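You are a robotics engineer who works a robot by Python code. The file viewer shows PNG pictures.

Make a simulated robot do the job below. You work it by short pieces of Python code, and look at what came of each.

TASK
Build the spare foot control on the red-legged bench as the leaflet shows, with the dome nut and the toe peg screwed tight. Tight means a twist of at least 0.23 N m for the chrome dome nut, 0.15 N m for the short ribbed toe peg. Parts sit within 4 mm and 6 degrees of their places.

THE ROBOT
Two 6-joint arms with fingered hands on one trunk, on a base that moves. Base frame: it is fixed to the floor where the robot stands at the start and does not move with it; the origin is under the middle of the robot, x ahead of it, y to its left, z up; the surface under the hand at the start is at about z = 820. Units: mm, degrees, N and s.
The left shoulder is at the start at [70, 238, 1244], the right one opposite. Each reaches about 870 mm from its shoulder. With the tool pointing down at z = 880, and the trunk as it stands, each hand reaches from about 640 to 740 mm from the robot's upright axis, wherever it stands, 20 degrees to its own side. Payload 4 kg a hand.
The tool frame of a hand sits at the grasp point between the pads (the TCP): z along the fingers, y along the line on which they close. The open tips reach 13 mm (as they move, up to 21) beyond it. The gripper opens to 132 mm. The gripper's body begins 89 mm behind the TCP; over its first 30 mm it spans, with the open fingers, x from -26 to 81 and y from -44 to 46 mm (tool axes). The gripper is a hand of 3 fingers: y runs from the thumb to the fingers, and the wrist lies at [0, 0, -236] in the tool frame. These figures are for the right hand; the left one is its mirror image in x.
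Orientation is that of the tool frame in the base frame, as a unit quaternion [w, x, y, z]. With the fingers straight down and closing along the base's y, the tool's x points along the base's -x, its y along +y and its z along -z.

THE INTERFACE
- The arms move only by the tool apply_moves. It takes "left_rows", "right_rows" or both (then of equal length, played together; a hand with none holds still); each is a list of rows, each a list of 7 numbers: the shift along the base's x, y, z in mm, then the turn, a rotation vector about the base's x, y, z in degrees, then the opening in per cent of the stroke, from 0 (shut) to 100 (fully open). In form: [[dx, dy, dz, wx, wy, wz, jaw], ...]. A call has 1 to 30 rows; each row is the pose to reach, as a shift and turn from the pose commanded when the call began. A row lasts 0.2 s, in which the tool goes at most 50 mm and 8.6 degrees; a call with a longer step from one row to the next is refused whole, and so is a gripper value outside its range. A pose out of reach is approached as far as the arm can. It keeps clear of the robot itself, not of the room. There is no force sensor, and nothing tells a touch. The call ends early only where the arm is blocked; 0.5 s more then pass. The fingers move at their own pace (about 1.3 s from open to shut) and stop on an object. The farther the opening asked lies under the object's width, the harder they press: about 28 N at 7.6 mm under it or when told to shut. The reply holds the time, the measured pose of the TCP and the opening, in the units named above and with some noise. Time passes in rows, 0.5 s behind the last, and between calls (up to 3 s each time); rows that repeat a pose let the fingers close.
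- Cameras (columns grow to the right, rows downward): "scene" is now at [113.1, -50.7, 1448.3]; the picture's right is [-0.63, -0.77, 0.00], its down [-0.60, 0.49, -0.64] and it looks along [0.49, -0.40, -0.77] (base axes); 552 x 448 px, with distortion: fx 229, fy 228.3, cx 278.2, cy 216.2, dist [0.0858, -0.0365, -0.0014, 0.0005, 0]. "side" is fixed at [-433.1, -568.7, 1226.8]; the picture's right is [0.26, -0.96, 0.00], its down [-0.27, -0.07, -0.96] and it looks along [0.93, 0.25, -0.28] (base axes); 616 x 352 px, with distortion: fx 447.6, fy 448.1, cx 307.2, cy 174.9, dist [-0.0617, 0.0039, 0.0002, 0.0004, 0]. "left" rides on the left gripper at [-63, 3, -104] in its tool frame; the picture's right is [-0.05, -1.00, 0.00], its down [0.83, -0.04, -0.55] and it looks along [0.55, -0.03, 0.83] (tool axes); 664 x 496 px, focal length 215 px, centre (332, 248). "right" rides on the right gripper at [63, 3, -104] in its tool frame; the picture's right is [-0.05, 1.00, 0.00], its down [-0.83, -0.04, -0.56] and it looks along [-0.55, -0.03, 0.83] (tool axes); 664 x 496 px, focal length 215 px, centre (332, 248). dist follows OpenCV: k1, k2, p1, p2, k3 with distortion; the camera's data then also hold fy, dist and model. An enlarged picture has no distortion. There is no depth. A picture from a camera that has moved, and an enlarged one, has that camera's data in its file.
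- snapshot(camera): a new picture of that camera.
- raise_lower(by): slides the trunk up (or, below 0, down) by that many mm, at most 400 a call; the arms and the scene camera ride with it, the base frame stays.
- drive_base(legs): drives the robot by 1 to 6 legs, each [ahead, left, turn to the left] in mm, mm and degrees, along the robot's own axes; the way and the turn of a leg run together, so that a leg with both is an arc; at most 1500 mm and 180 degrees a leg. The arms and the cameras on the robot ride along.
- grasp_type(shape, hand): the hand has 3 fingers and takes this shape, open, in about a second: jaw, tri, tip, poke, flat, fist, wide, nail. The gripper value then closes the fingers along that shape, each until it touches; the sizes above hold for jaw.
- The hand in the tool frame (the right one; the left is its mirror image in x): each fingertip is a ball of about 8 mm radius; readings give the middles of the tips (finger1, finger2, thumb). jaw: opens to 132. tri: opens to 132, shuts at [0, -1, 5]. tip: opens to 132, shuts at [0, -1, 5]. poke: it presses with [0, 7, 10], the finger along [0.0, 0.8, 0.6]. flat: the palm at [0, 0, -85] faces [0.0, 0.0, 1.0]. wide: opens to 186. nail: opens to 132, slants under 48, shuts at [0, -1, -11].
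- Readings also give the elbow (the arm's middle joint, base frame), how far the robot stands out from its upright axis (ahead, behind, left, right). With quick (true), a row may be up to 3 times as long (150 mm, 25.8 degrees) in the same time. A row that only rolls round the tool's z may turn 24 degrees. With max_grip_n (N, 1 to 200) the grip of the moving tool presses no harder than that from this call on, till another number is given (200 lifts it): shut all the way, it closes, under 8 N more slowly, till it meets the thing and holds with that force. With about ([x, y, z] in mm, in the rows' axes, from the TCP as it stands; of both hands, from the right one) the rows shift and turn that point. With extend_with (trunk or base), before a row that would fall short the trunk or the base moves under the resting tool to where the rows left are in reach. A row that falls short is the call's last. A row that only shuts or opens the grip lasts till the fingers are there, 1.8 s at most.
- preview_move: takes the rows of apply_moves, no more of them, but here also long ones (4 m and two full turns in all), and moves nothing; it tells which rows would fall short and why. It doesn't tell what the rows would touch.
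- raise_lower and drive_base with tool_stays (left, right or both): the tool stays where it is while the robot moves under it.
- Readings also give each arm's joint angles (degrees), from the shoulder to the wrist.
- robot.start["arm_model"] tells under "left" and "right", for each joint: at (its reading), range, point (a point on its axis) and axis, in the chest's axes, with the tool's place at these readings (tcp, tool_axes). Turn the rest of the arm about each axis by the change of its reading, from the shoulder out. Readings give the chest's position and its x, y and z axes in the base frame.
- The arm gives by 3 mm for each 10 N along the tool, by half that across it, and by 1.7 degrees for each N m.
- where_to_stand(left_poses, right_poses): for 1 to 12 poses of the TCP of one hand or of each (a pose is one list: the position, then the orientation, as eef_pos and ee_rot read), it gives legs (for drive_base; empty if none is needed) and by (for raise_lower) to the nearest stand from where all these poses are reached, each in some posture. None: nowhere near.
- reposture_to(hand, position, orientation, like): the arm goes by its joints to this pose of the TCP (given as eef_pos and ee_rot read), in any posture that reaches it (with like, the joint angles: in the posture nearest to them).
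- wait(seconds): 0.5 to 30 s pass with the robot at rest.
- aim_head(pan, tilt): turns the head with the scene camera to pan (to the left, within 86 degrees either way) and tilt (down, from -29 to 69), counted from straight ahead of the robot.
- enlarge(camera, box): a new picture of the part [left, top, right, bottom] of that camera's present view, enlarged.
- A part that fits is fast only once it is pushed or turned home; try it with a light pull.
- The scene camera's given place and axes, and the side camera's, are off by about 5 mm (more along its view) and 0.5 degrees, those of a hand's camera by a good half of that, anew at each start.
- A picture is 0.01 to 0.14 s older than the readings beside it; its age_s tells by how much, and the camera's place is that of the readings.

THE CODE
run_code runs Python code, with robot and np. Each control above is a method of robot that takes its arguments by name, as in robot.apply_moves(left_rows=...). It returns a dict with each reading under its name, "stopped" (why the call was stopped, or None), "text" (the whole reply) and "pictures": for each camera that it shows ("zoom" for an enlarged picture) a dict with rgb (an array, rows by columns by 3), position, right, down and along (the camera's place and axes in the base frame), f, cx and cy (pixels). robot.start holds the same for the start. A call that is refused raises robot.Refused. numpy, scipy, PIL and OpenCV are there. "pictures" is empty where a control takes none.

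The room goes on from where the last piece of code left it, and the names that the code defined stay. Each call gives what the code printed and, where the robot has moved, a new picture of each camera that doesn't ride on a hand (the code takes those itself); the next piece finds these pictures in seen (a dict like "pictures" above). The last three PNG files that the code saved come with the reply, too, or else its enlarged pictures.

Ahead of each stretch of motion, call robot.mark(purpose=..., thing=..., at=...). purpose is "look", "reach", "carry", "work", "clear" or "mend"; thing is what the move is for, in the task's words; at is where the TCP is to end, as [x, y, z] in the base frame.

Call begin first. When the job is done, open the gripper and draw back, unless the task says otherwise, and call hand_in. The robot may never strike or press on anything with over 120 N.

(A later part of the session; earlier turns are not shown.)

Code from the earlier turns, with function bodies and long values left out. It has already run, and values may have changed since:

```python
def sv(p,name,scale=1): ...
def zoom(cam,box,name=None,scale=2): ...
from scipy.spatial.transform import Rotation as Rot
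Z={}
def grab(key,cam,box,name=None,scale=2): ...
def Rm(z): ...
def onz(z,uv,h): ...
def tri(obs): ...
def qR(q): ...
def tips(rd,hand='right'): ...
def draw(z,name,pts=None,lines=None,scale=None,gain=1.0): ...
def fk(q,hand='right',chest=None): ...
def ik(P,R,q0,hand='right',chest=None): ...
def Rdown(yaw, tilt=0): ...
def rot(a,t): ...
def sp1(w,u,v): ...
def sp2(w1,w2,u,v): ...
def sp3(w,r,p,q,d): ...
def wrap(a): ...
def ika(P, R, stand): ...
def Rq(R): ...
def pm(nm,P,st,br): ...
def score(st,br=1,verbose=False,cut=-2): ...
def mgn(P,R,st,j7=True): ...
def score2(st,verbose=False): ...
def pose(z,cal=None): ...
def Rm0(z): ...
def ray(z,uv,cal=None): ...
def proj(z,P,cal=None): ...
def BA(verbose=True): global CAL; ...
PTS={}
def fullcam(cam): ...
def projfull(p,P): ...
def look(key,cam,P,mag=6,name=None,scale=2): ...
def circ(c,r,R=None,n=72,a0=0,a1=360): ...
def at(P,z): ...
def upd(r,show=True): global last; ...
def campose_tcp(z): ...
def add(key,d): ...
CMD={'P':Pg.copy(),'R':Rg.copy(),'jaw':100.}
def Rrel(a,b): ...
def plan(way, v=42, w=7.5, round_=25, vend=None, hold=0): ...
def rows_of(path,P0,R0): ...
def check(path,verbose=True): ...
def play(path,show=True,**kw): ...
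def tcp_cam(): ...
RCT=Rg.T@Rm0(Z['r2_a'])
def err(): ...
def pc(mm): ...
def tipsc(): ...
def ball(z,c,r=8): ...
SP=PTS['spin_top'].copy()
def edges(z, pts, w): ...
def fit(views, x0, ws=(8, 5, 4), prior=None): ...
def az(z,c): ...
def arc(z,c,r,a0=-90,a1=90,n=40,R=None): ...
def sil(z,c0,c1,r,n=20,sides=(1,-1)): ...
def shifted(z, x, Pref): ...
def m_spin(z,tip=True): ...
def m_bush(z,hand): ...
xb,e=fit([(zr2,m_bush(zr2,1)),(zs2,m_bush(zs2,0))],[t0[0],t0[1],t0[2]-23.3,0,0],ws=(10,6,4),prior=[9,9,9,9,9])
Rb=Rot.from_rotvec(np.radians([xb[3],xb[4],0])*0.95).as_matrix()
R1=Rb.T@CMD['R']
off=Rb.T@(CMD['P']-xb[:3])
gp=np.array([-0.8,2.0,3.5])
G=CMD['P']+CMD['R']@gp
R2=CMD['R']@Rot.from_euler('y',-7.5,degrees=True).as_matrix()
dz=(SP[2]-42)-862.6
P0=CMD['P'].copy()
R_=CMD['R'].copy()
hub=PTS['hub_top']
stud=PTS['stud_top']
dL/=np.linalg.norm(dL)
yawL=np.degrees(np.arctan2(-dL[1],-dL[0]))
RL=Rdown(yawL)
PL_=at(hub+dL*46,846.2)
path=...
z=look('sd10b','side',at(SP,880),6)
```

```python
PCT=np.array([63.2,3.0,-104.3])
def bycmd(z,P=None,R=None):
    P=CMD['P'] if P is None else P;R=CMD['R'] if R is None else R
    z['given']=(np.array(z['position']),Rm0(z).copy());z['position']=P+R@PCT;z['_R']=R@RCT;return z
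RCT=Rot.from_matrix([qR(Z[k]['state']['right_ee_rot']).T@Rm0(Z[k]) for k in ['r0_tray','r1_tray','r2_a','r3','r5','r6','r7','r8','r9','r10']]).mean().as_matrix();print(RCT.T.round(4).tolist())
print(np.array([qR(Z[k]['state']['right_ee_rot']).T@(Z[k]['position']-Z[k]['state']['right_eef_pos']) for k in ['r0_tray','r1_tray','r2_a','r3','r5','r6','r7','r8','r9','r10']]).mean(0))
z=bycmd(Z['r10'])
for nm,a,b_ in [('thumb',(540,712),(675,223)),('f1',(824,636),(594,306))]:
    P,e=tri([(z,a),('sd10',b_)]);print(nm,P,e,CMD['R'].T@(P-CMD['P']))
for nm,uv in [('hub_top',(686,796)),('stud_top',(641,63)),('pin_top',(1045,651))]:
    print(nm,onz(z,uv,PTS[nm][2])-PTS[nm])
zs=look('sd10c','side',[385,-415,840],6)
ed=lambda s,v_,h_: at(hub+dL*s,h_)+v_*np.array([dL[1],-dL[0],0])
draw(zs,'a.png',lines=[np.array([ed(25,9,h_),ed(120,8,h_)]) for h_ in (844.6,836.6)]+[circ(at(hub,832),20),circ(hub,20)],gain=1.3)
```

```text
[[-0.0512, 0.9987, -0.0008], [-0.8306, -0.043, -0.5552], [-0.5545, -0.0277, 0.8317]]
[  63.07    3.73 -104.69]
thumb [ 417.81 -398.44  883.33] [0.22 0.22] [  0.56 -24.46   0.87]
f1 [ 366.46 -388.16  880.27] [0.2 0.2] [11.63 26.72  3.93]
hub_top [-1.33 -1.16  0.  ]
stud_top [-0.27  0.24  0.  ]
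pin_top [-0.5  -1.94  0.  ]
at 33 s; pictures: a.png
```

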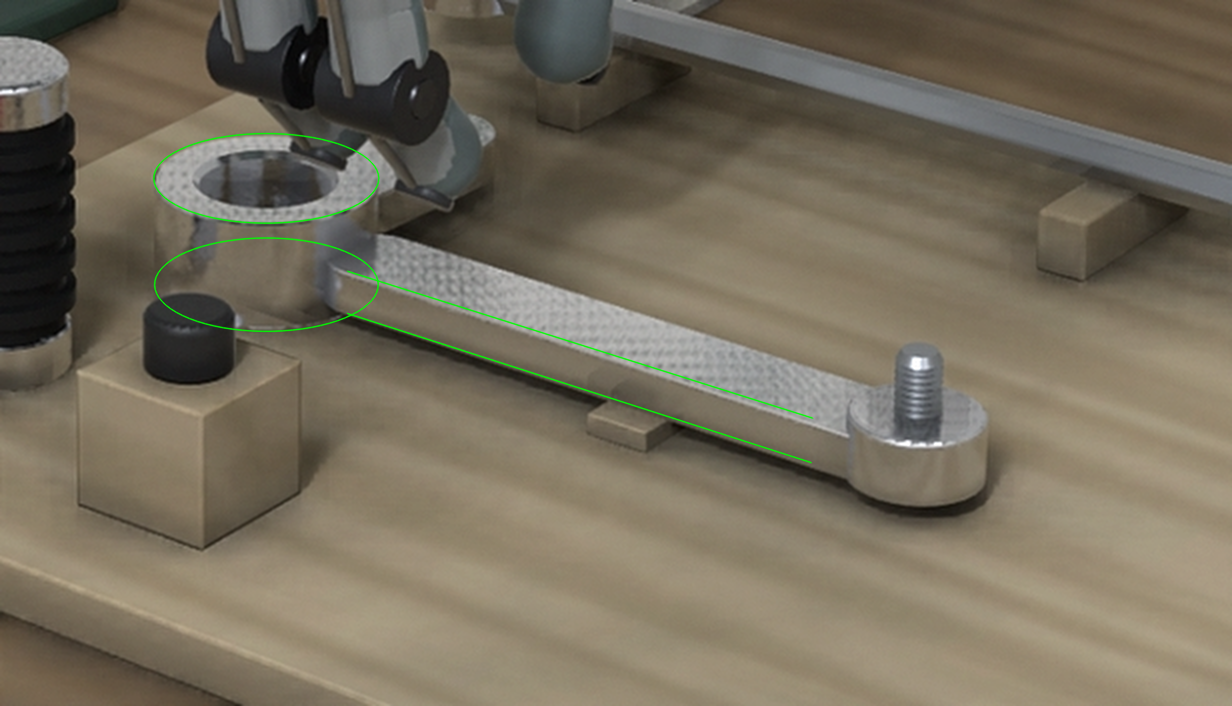

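```python
RL2=RL@Rot.from_euler('x',-2.5,degrees=True).as_matrix()
PL2=at(PL_,844.4)+RL[:,1]*0.2
path=plan([(PL2+[0,0,8],RL2),(PL2,RL2,pc(30))],v=[16,6],w=3);check(path)
play(path+[(PL2,RL2,0),(PL2,RL2,0)],max_grip_n=20);err()
z=bycmd(grab('r11','right',[130,0,530,330])); draw(z,'a.png',lines=[circ(hub,20),circ(at(stud,846.5),11.5)],gain=1.3)
z=look('sd11','side',[385,-400,845],5); draw(z,'b.png',lines=[circ(hub,20),circ(at(stud,846.5),11.5)],gain=1.3)
```

```text
rows 6 worst margin (20.7, 5, array([ -13.91,   34.36,    0.  ,   79.75,   37.62,  -69.99, -151.33])) end q [ -13.91   34.36    0.     79.75   37.62  -69.99 -151.33] max step 3.5
t 36.2 stopped None pos [395.3, -389.1, 844.1] rot [-0.012, -0.546, 0.837, 0.018] w 14.2
  tips [[11.8, 14.2, 4.4], [-12.0, 13.7, 4.8], [-0.2, -14.8, 2.8]] q [-14.1, 34.6, 0.0, 80.1, 37.8, -69.9, -151.1] chest [2.3, -0.0, 1485.4]
  cam-based TCP [ 394.21 -388.33  844.11] err [-1.2  -0.24 -0.29] rot err [-0.06 -0.01 -0.18]
at 36 s; pictures: scene, side, a.png, b.png
```

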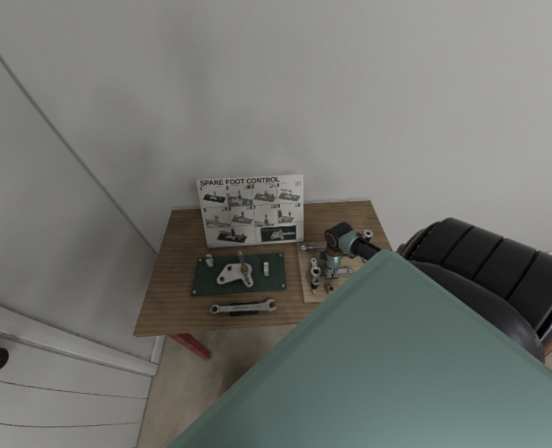

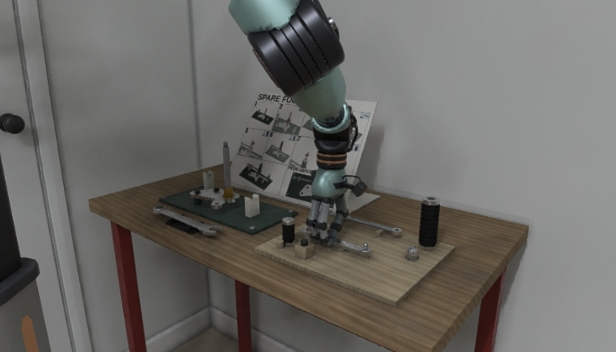

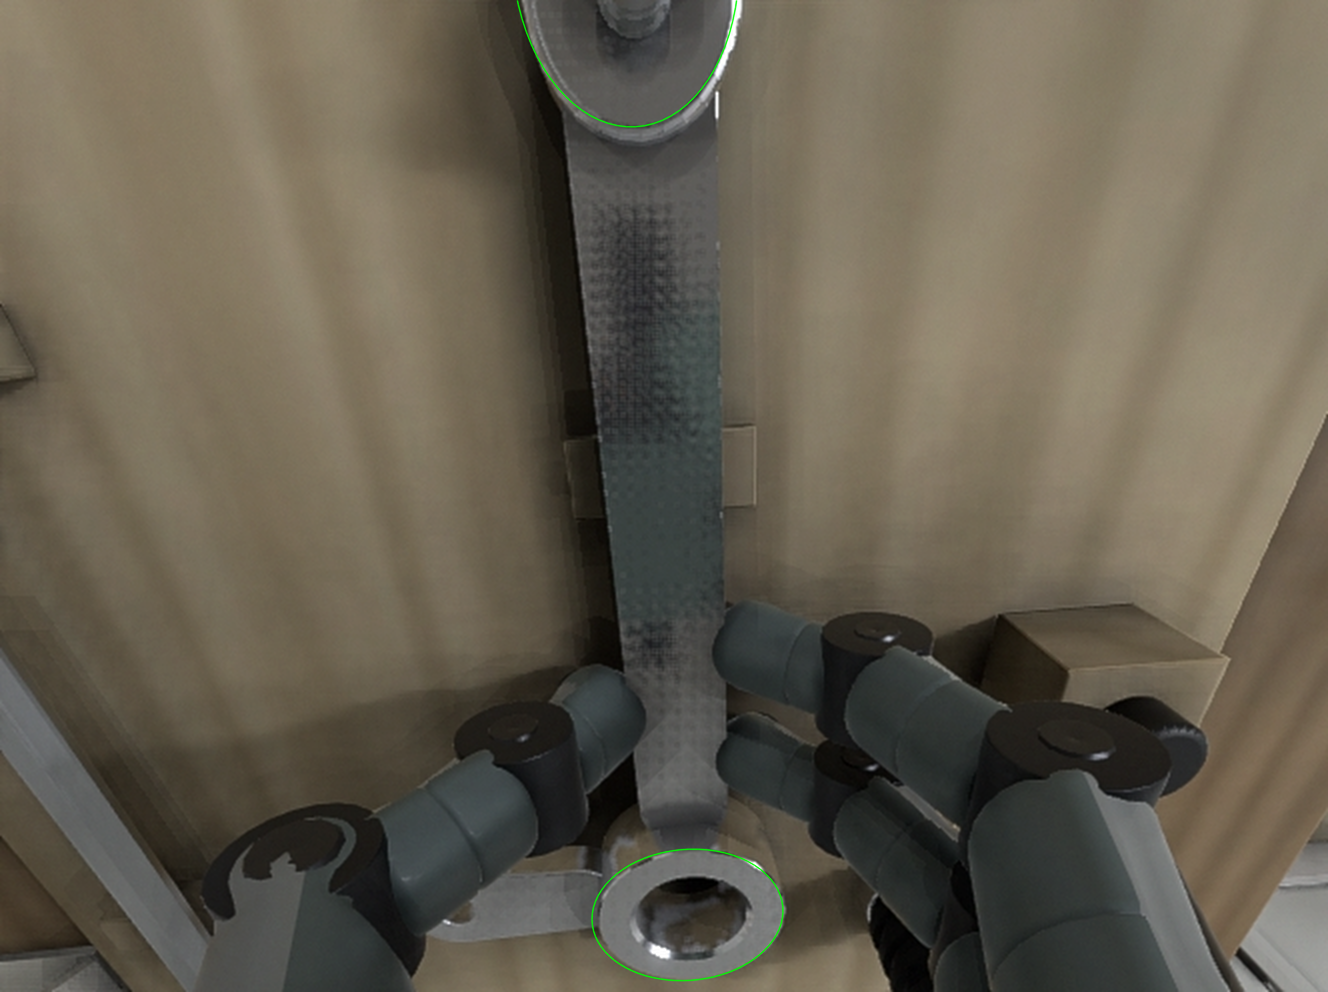

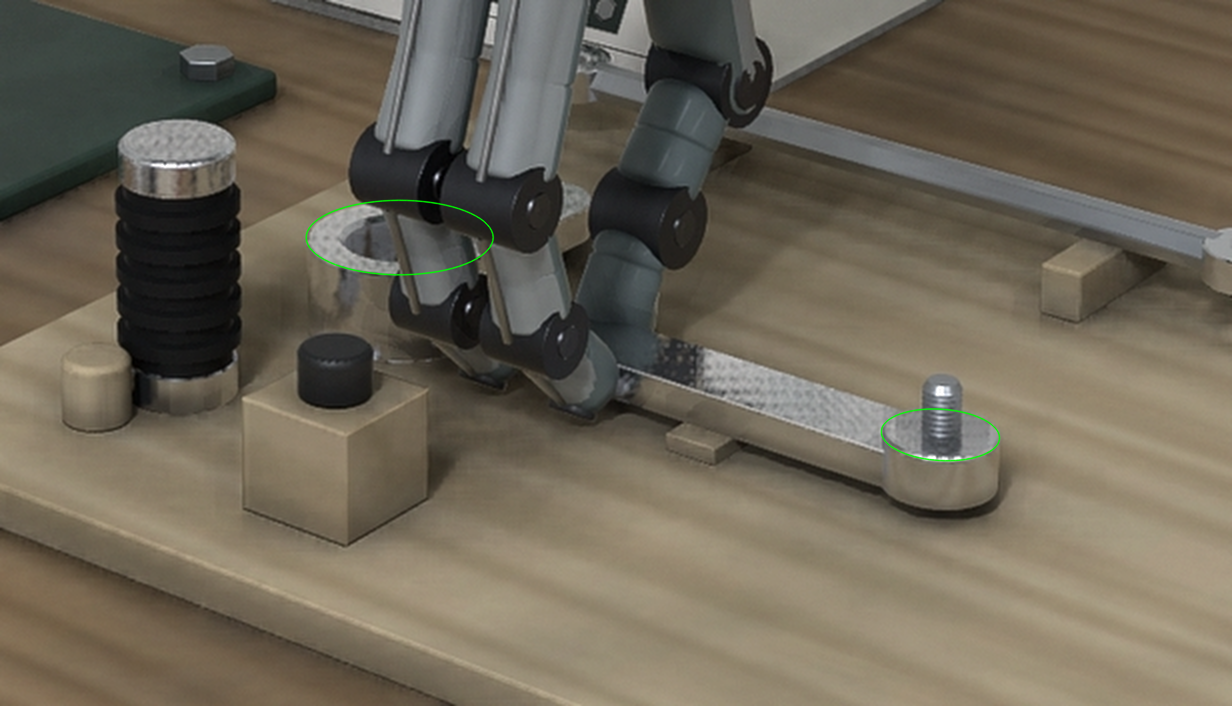

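```python
HH=20.6
P0=CMD['P'].copy();R0_=CMD['R'].copy();hb=at(hub,hub[2]-HH)
Rz=lambda a: Rot.from_euler('z',a,degrees=True).as_matrix()
R1=Rz(0.25)@R0_;offL=Rz(0.25)@(P0-hb)
Ppre=at(SP,SP[2]+9)+offL
robot.mark(purpose='carry',thing='lever',at=(at(SP,864.5)+offL).tolist())
path=plan([(P0+[0,0,25],R0_),(P0+[4,6,80],R0_),(Ppre+[-35,-70,12],R1),(Ppre+[-2,-4,10],R1),(Ppre,R1)],v=[14,32,40,26,8],hold=1);check(path)
play(path);err()
stud_at=lambda c,h: at(c,h)+135*Rz(0.25)@dL
L_=[circ(SP,5),circ(at(SP,SP[2]+9+HH),20),circ(at(SP,SP[2]+9),20),circ(stud_at(SP,SP[2]+9+14.3),11.5)]
z=bycmd(grab('r12','right',[130,100,530,400])); draw(z,'a.png',lines=L_,gain=1.3)
z=look('sd12','side',at(SP,1015)+60*dL,5); draw(z,'b.png',lines=L_,gain=1.4)
z=look('sc12','scene',at(SP,1000)+40*dL,6); draw(z,'c.png',lines=L_,gain=1.3)
```

```text
rows 17 worst margin (1.6, 11, array([  11.18,    9.03,    0.  ,  100.34,   11.19, -113.45, -142.5 ])) end q [  15.25    2.23    0.     93.46    3.85 -110.82 -144.2 ] max step 6.9
t 40.1 stopped None pos [523.9, -140.6, 1023.4] rot [-0.013, -0.551, 0.834, 0.018] w 14.1
  tips [[11.8, 14.2, 4.4], [-12.0, 13.7, 4.8], [-0.2, -14.8, 2.8]] q [15.0, 2.3, 0.0, 94.1, 3.8, -111.0, -144.3] chest [2.6, 1.4, 1484.8]
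  cam-based TCP [ 522.98 -139.16 1024.07] err [-0.95  0.94  1.91] rot err [-0.15 -0.12  0.08]
at 40 s; pictures: scene, side, a.png, b.png, c.png
```

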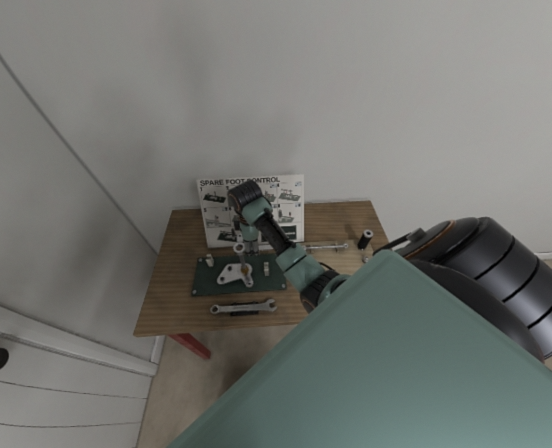

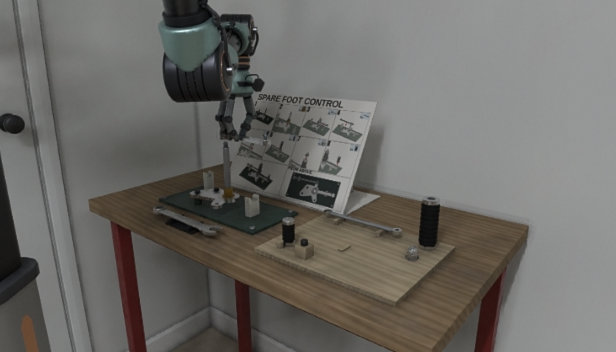

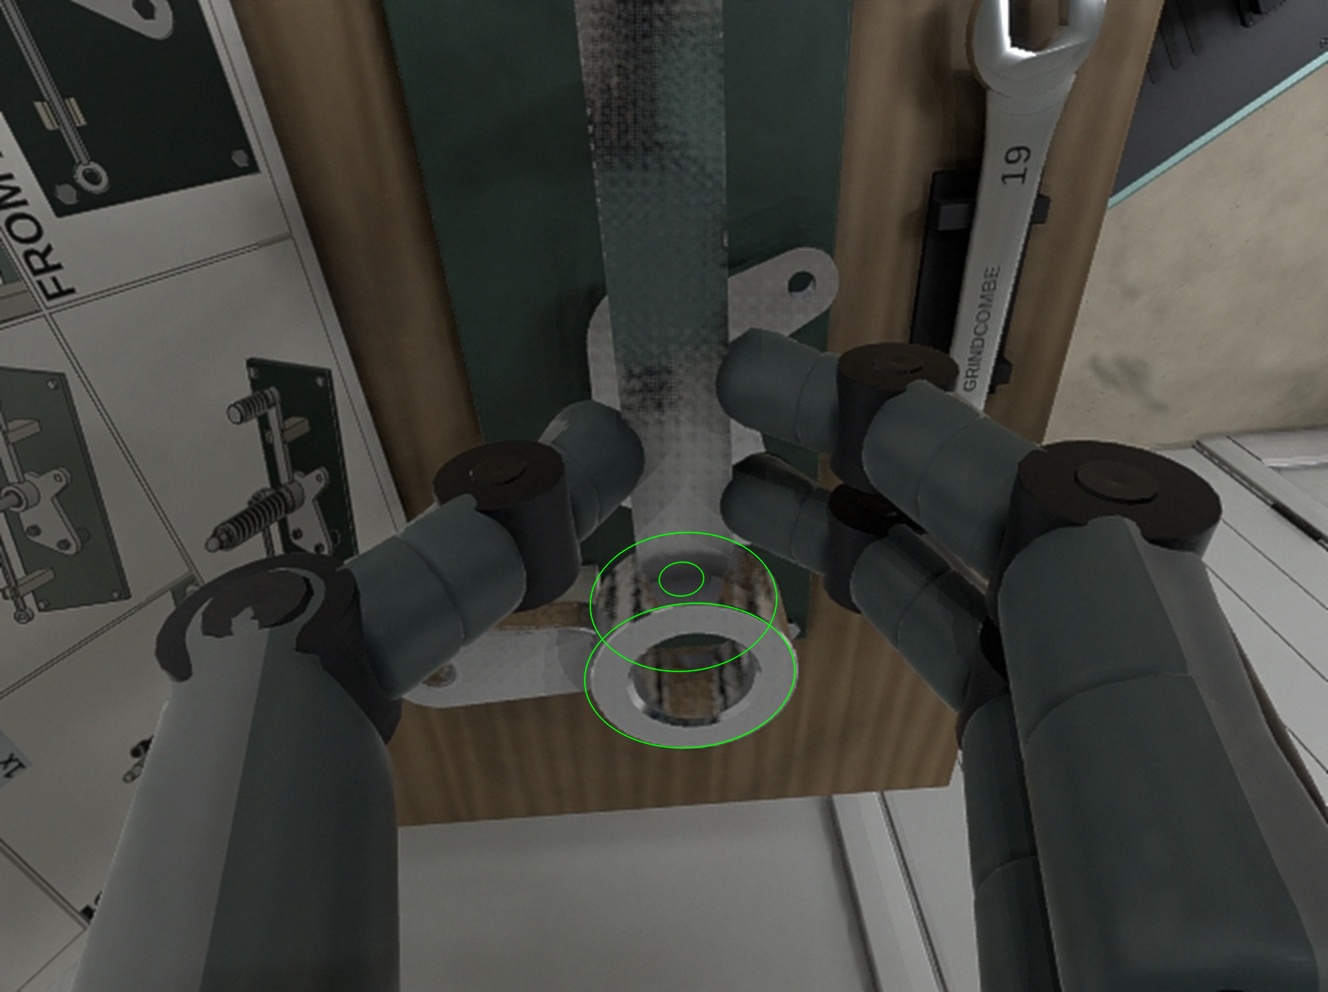

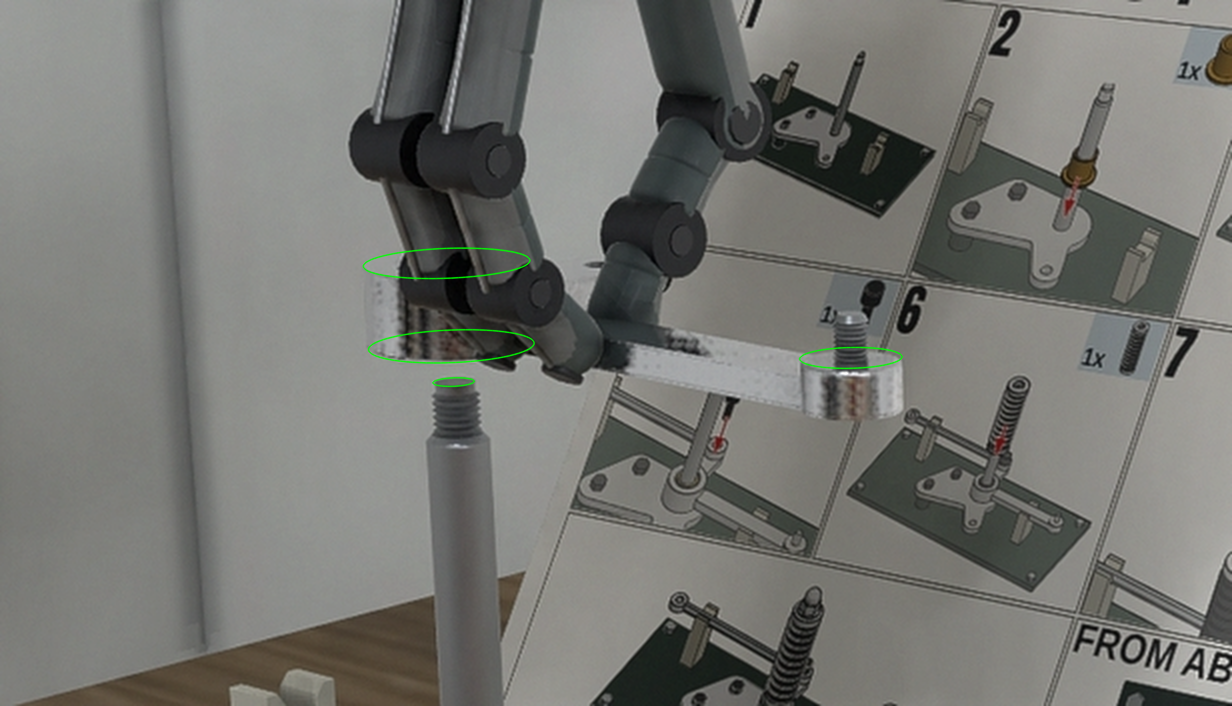

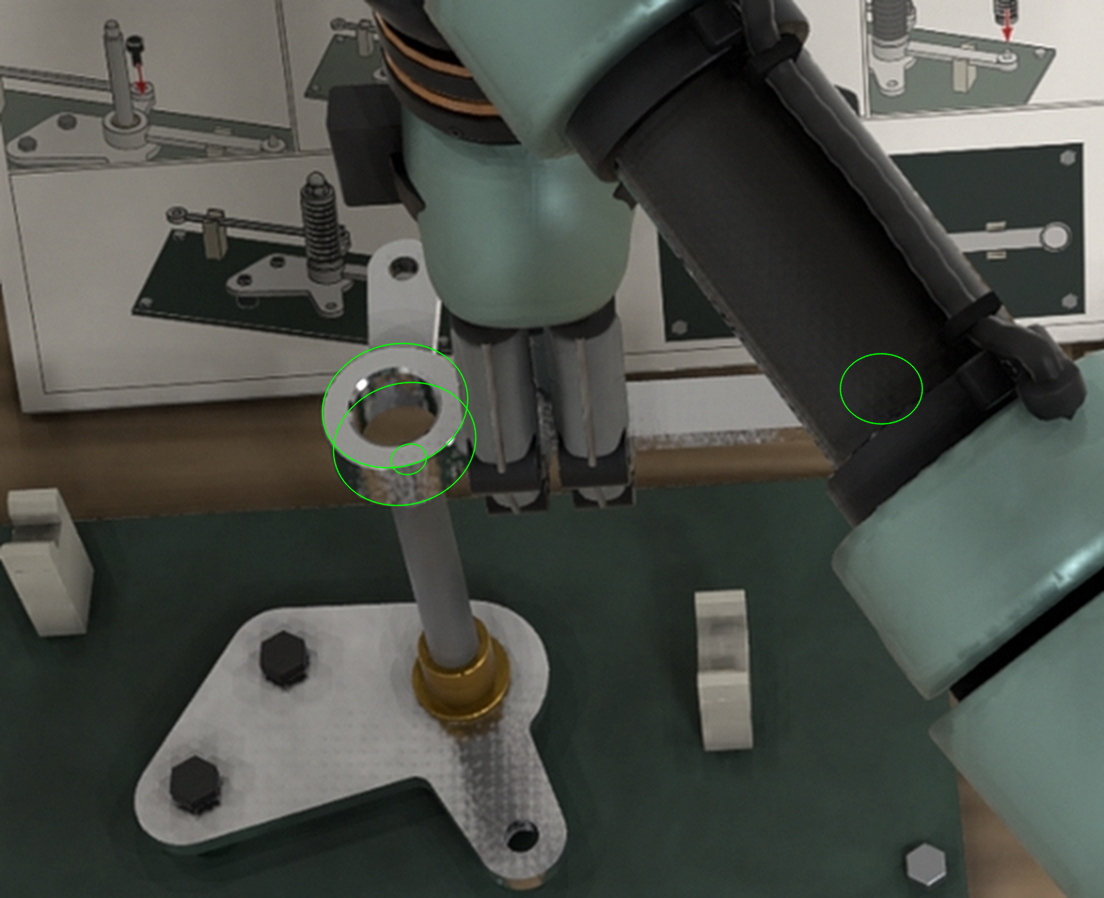

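```python
P,R=CMD['P'],CMD['R']
z=look('sd12b','side',P+R@[-30,0,-130],4)
draw(z,'a.png',lines=[circ(at(SP,P[2]+124),5),circ(at(SP,P[2]+109),8)],pts=[P+R@np.array([-46,0,-h_]) for h_ in (120,130,140,150,160)],gain=1.5)
P_,e=tri([('sc12',(403,267)),('sd12',(595,264))]);print('arm hole',P_,e,'expected',Rz(.25)@(PTS['arm_hole']-hb)+at(SP,SP[2]+9))
P_,e=tri([('sc12',(403,267)),('r12',(437,674))]);print('arm hole',P_,e)
for k in ['r12','sc12']:
    z=Z[k];x,e=fit([(z,lambda x:[circ([x[0],x[1],SP[2]+9+HH],19.9,n=60)])],SP[:2],ws=(5,3));print(k,x-SP[:2],e)
z=Z['sc12'];x,e=fit([(z,lambda x:[arc(z,[x[0],x[1],862.4],16,-120,120)]+sil(z,[*x,900],[*x,970],7.95))],SP[:2],ws=(5,3));print('spindle in scene',x-SP[:2],e)
z=Z['sd12'];x,e=fit([(z,lambda x:m_spin(z)([SP[0],x[0],x[1]]))],SP[1:],ws=(5,3));print('spindle in side',x-SP[1:],e)
```

```text
arm hole [ 589.08 -117.04 1022.58] [0.64 0.64] expected [ 590.04 -118.4  1022.03]
arm hole [ 588.44 -117.38 1023.68] [0.28 0.28]
r12 [-0.76  0.46] 0.5022935454250123
sc12 [-0.88  0.43] 0.49701985233630586
spindle in scene [1.11 0.16] 0.26787889896413086
spindle in side [-0.31  0.1 ] 0.5527436623637634
at 40 s; pictures: a.png
```

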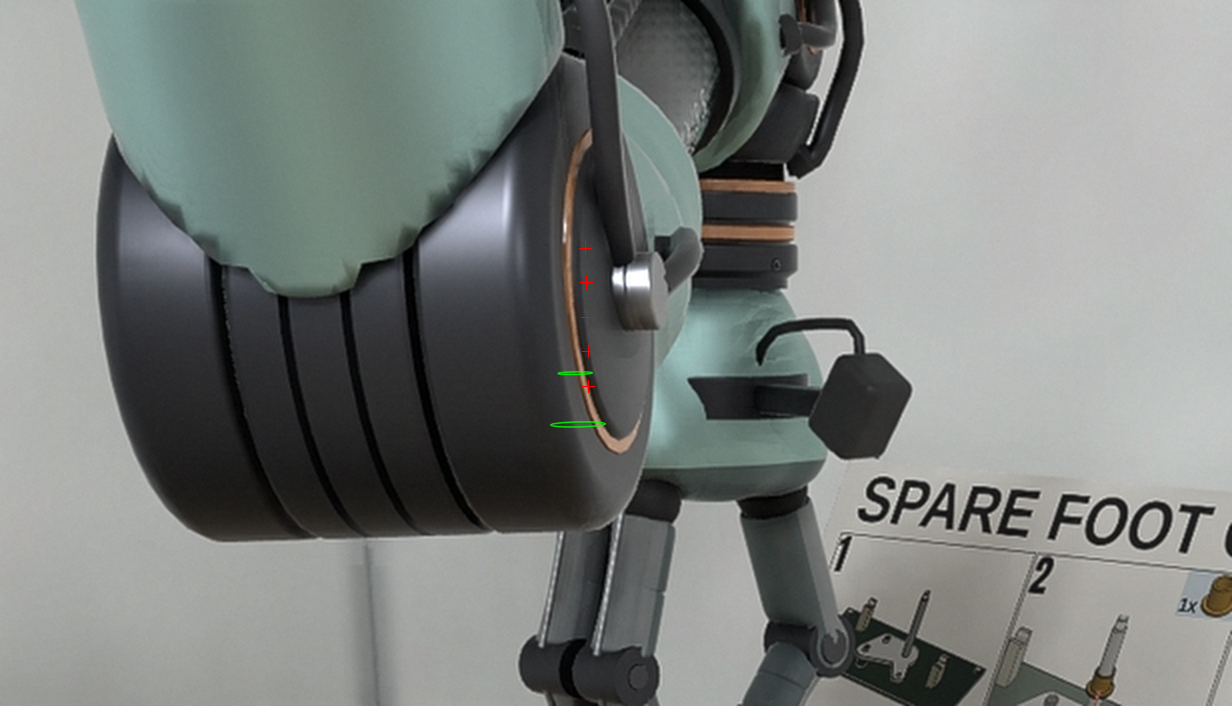

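```python
def tri_tool(obs):
    A=np.zeros((3,3));b=np.zeros(3);rs=[]
    for k,uv in obs:
        z=Z[k];o,d=ray(z,uv);Rt=qR(z['state']['right_ee_rot']);o=Rt.T@(o-z['state']['right_eef_pos']);d=Rt.T@d
        M=np.eye(3)-np.outer(d,d);A+=M;b+=M@o;rs.append((o,M))
    P=np.linalg.solve(A,b);return P,[round(np.linalg.norm(M@(P-o)),1) for o,M in rs]
print(tri_tool([('sc_hand0',(385,160)),('sc12',(334,171)),('sc7',(490,183))]))
print(tri_tool([('sc_hand0',(416,10)),('sc12',(327,92)),('sc7',(545,88))]))
z=Z['sd4'];Rt=qR(z['state']['right_ee_rot']);Pt=z['state']['right_eef_pos']
draw(z,'a.png',lines=[np.array([Pt+Rt@[-46,0,-60],Pt+Rt@[-46,0,-124]])],pts=[Pt+Rt@[-46,0,-h_] for h_ in (109,124)],gain=1.5)
```

```text
(array([ -47.26,    2.65, -105.16]), [np.float64(1.7), np.float64(5.2), np.float64(3.7)])
(array([ -47.86,   -4.34, -133.26]), [np.float64(4.8), np.float64(1.8), np.float64(3.0)])
at 40 s; pictures: a.png
```

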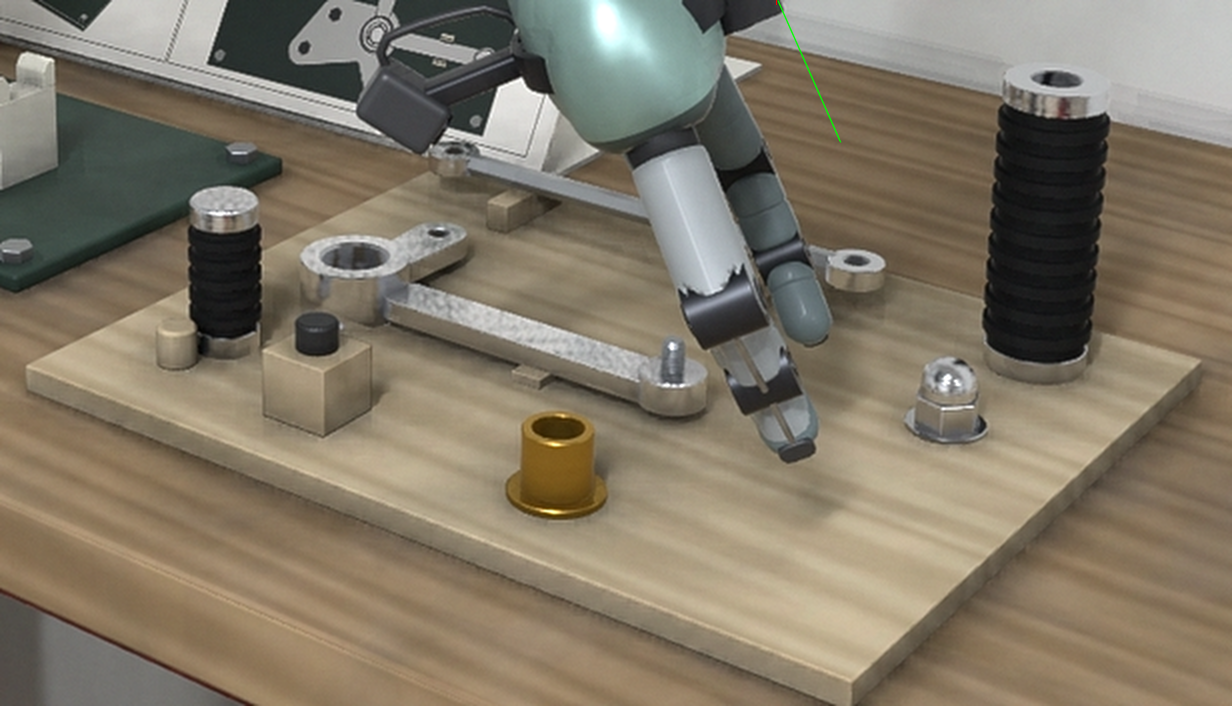

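```python
P0=CMD['P'].copy()
P1=P0+[1.0,-0.3,891-(SP[2]+9)]
path=plan([(P0+[1,-0.3,-30],None),(P1+[0,0,12],None),(P1,None)],v=[10,22,8],hold=0);check(path)
play(path);err()
L_=[circ(at(SP,891+HH),20),arc(Z['sd12'],at(SP,891),20),circ(stud_at(SP,891+14.3),11.5),circ(at(SP,862.4),16)]
z=bycmd(grab('r13','right',[130,100,530,400])); draw(z,'a.png',lines=L_,gain=1.3)
z=look('sd13','side',at(SP,890)+50*dL,5.5); draw(z,'b.png',lines=L_,gain=1.4)
z=look('sc13','scene',at(SP,930)+30*dL,6); draw(z,'c.png',lines=L_,gain=1.3)
```

```text
rows 10 worst margin (4.5, 0, array([  15.07,    2.46,    0.  ,   93.29,    4.07, -110.47, -144.2 ])) end q [  14.24    1.91    0.     73.33    3.3   -89.71 -145.45] max step 3.9
t 42.3 stopped None pos [524.2, -139.6, 902.7] rot [-0.012, -0.551, 0.834, 0.018] w 14.1
  tips [[11.8, 14.2, 4.4], [-12.0, 13.7, 4.8], [-0.2, -14.8, 2.8]] q [14.1, 1.7, 0.0, 73.6, 3.1, -89.7, -145.5] chest [2.3, 1.3, 1484.8]
  cam-based TCP [ 523.48 -138.61  904.71] err [-1.44  1.79  1.26] rot err [-0.06 -0.01  0.07]
at 42 s; pictures: scene, side, a.png, b.png, c.png
```

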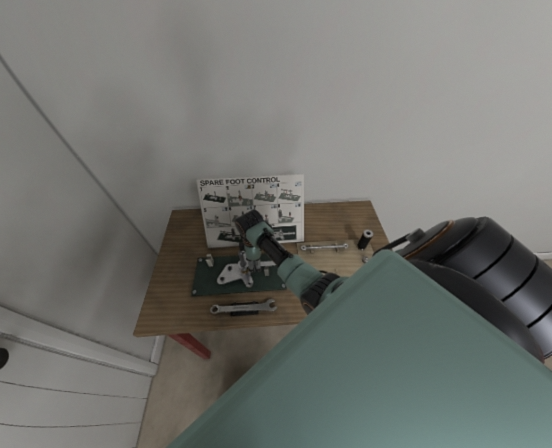

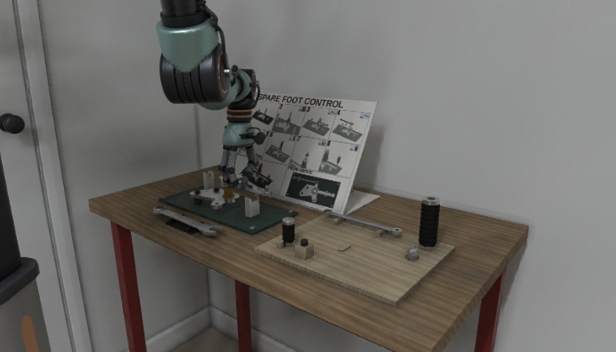

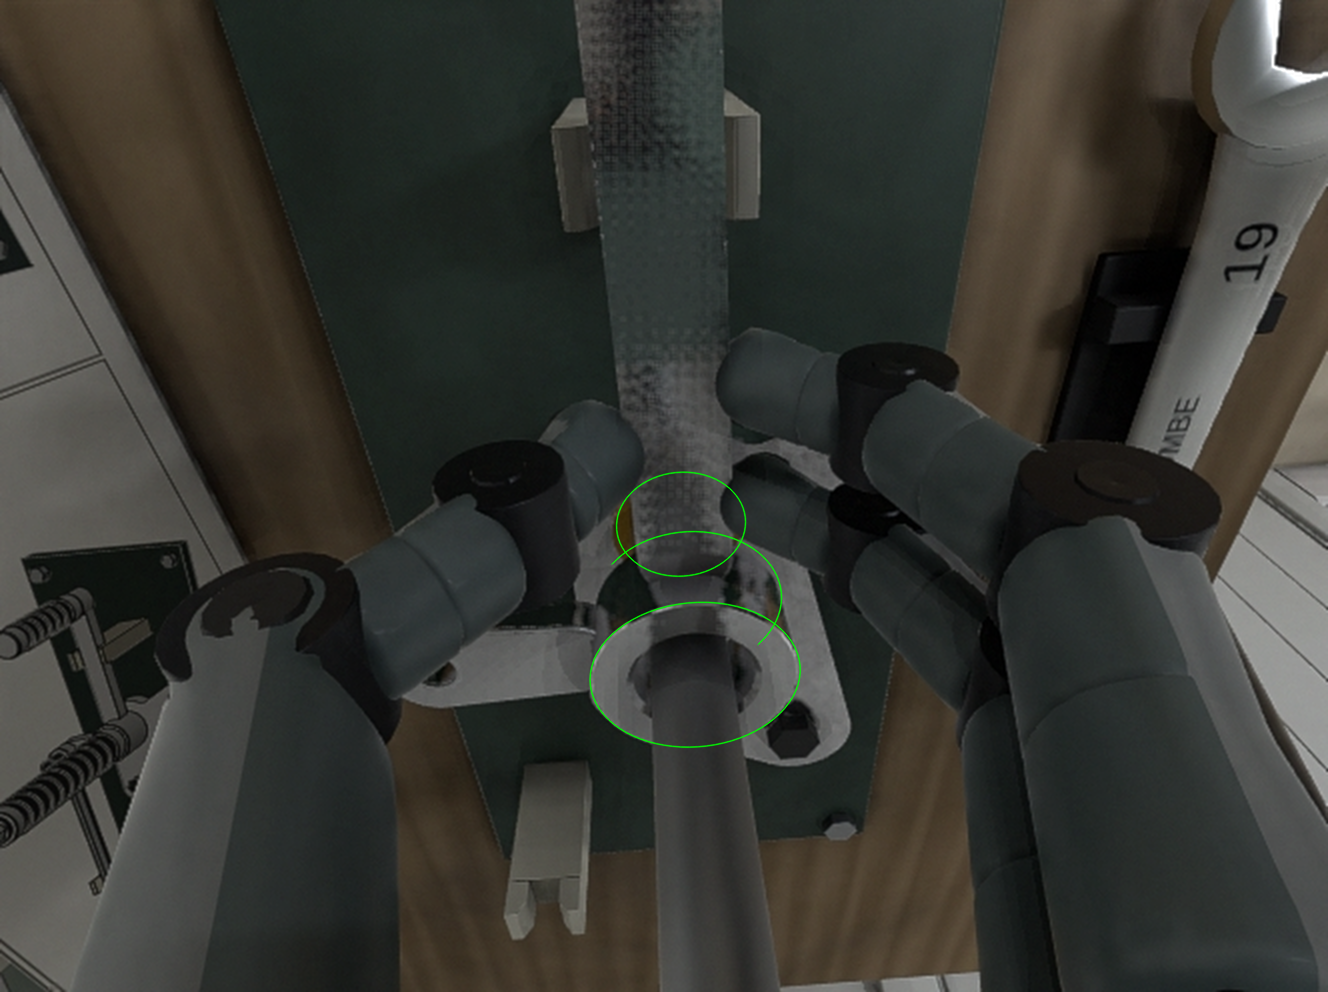

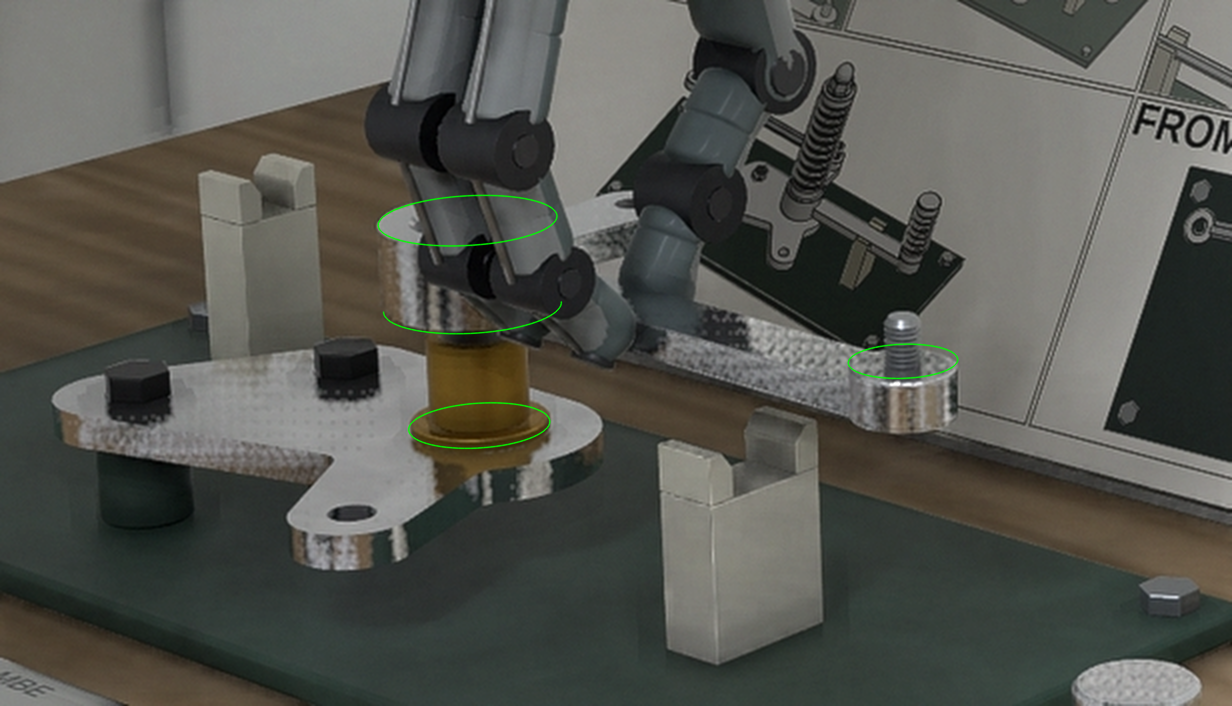

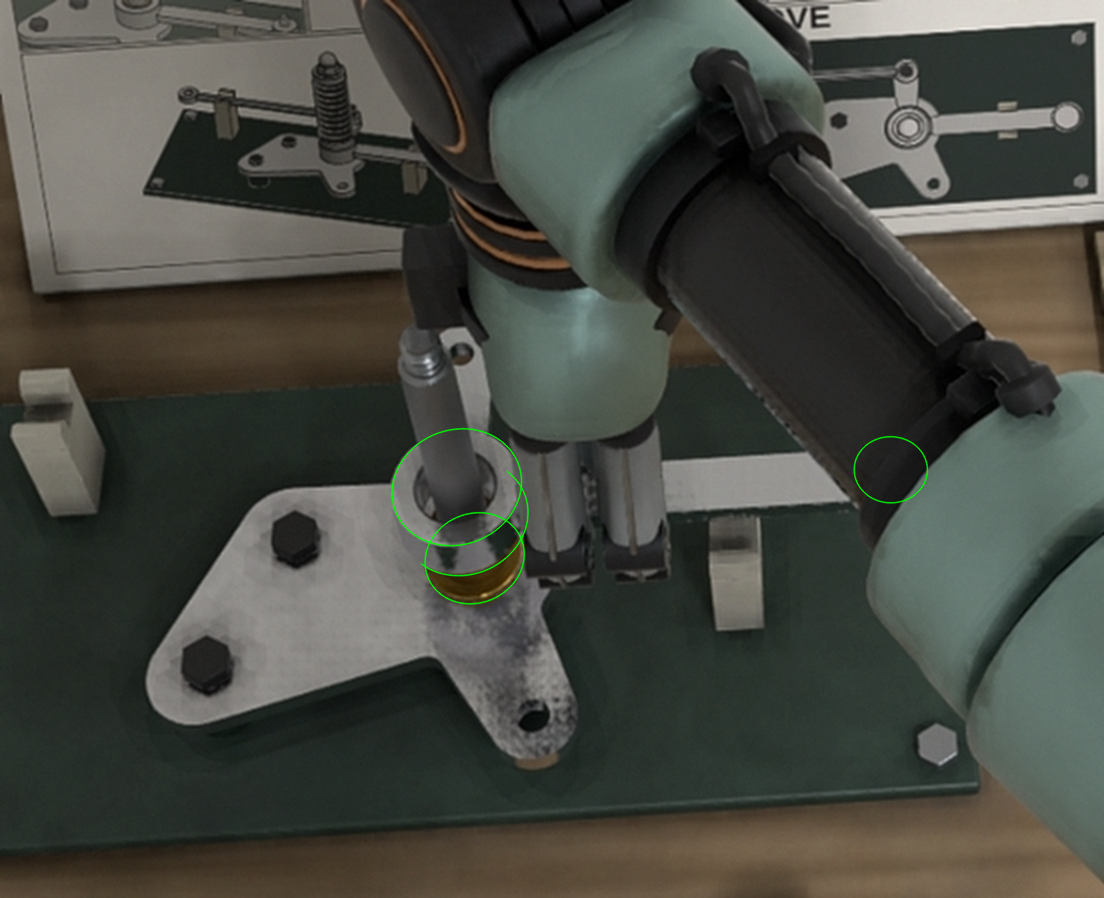

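```python
P0=CMD['P'].copy()
path=plan([(P0+[0,-0.2,-14],None)],v=4);check(path)
play(path);err()
def Lm(h): return [circ(at(SP,h+HH),20),arc(Z['sd12'],at(SP,h),20),circ(stud_at(SP,h+14.3),11.5),circ(at(SP,862.4),16)]
z=look('sd14','side',at(SP,890)+50*dL,5.5); draw(z,'b.png',lines=Lm(877),gain=1.4)
z=look('sc14','scene',at(SP,930)+30*dL,6); draw(z,'c.png',lines=Lm(877),gain=1.5)
```

```text
rows 6 worst margin (24.9, 5, array([  14.74,    1.86,    0.  ,   70.08,    3.25,  -86.97, -145.61])) end q [  14.74    1.86    0.     70.08    3.25  -86.97 -145.61] max step 0.8
t 43.8 stopped None pos [524.6, -139.7, 889.6] rot [-0.013, -0.551, 0.834, 0.018] w 14.1
  tips [[11.8, 14.2, 4.4], [-12.0, 13.7, 4.8], [-0.2, -14.8, 2.8]] q [14.6, 1.7, 0.0, 70.5, 3.0, -87.1, -145.7] chest [2.4, 1.3, 1484.8]
  cam-based TCP [ 523.91 -138.86  890.11] err [-1.01  1.74  0.66] rot err [-0.09 -0.08  0.07]
at 44 s; pictures: scene, side, b.png, c.png
```

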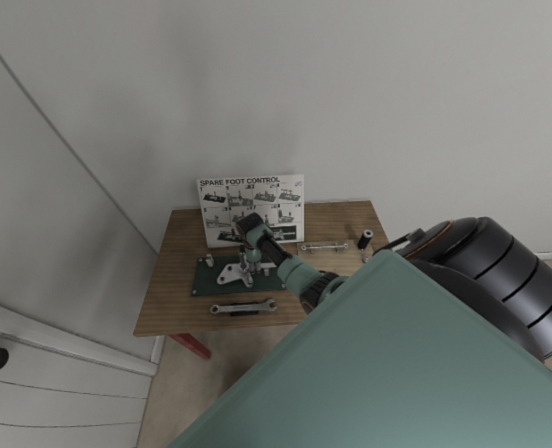

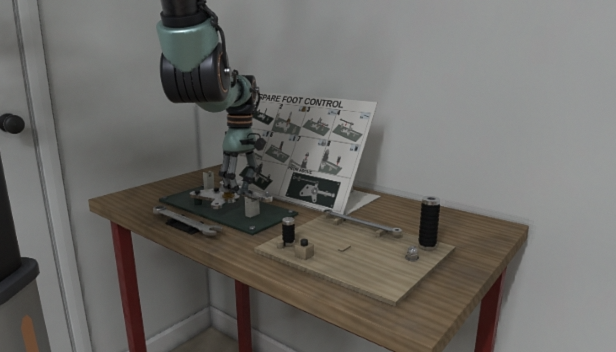

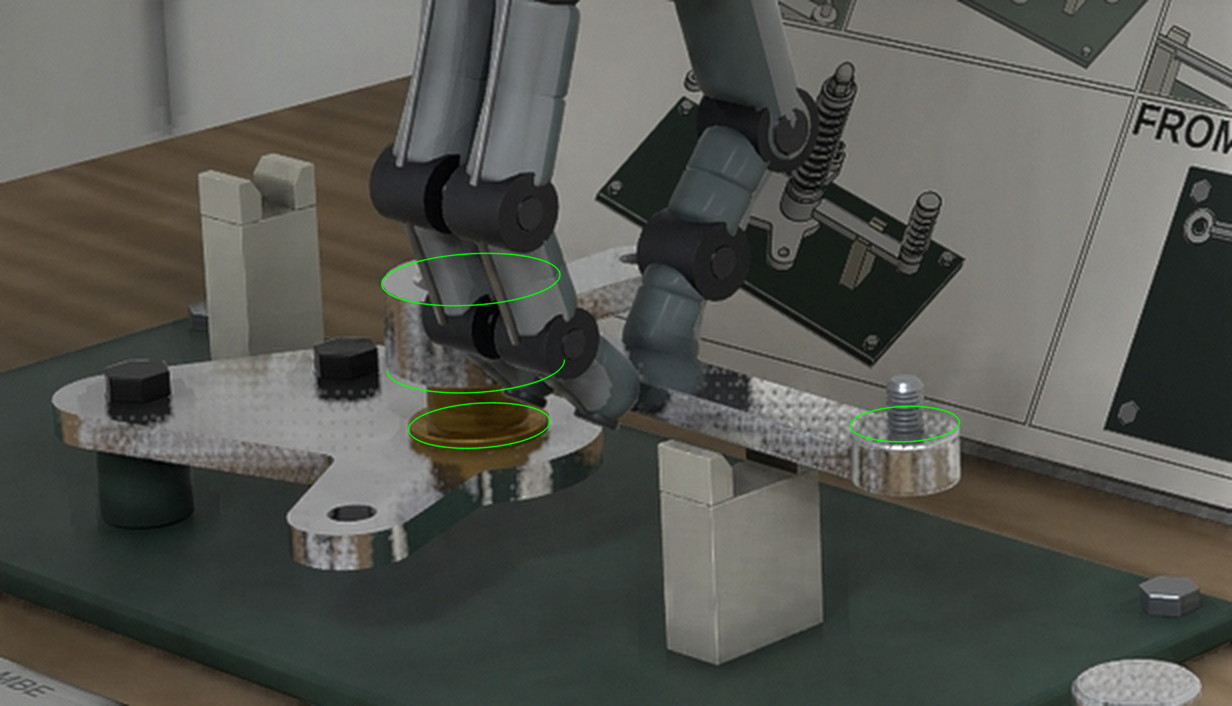

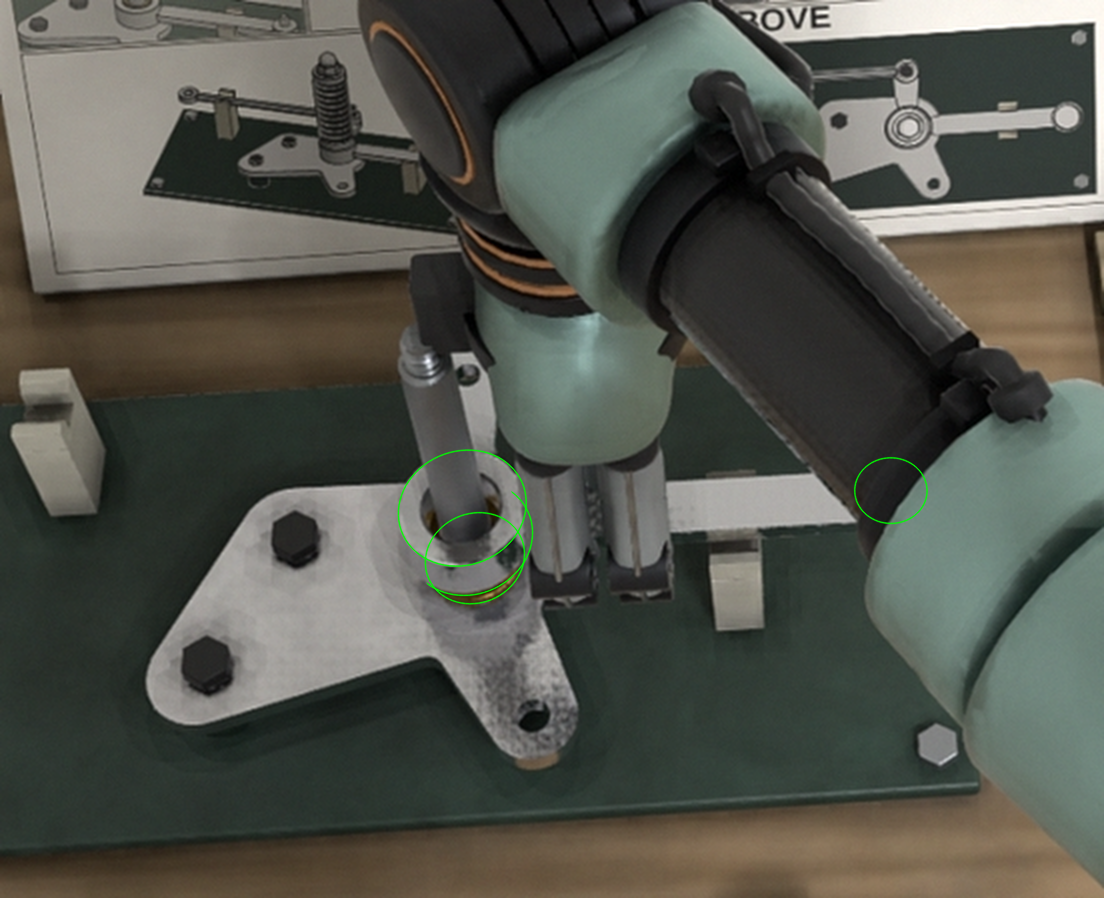

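```python
P0=CMD['P'].copy()
path=plan([(P0+[0.2,0,-13],None)],v=4);check(path)
play(path);err()
z=look('sd15','side',at(SP,890)+50*dL,5.5); draw(z,'b.png',lines=Lm(864.5),gain=1.4)
z=bycmd(grab('r15','right',[130,100,530,400])); draw(z,'a.png',lines=Lm(864.5),gain=1.5)
```

```text
rows 6 worst margin (24.8, 1, array([  14.85,    1.85,    0.  ,   69.36,    3.24,  -86.36, -145.64])) end q [  15.32    1.8     0.     66.89    3.2   -84.36 -145.75] max step 0.8
t 45.6 stopped None pos [525.1, -140.2, 876.5] rot [-0.012, -0.551, 0.834, 0.018] w 14.1
  tips [[11.8, 14.2, 4.4], [-12.0, 13.7, 4.8], [-0.2, -14.8, 2.8]] q [15.1, 1.6, 0.0, 67.5, 3.0, -84.6, -145.8] chest [2.4, 1.3, 1484.8]
  cam-based TCP [ 523.92 -138.3   877.42] err [-1.21  2.29  0.97] rot err [-0.07 -0.07  0.15]
at 46 s; pictures: scene, side, b.png, a.png
```

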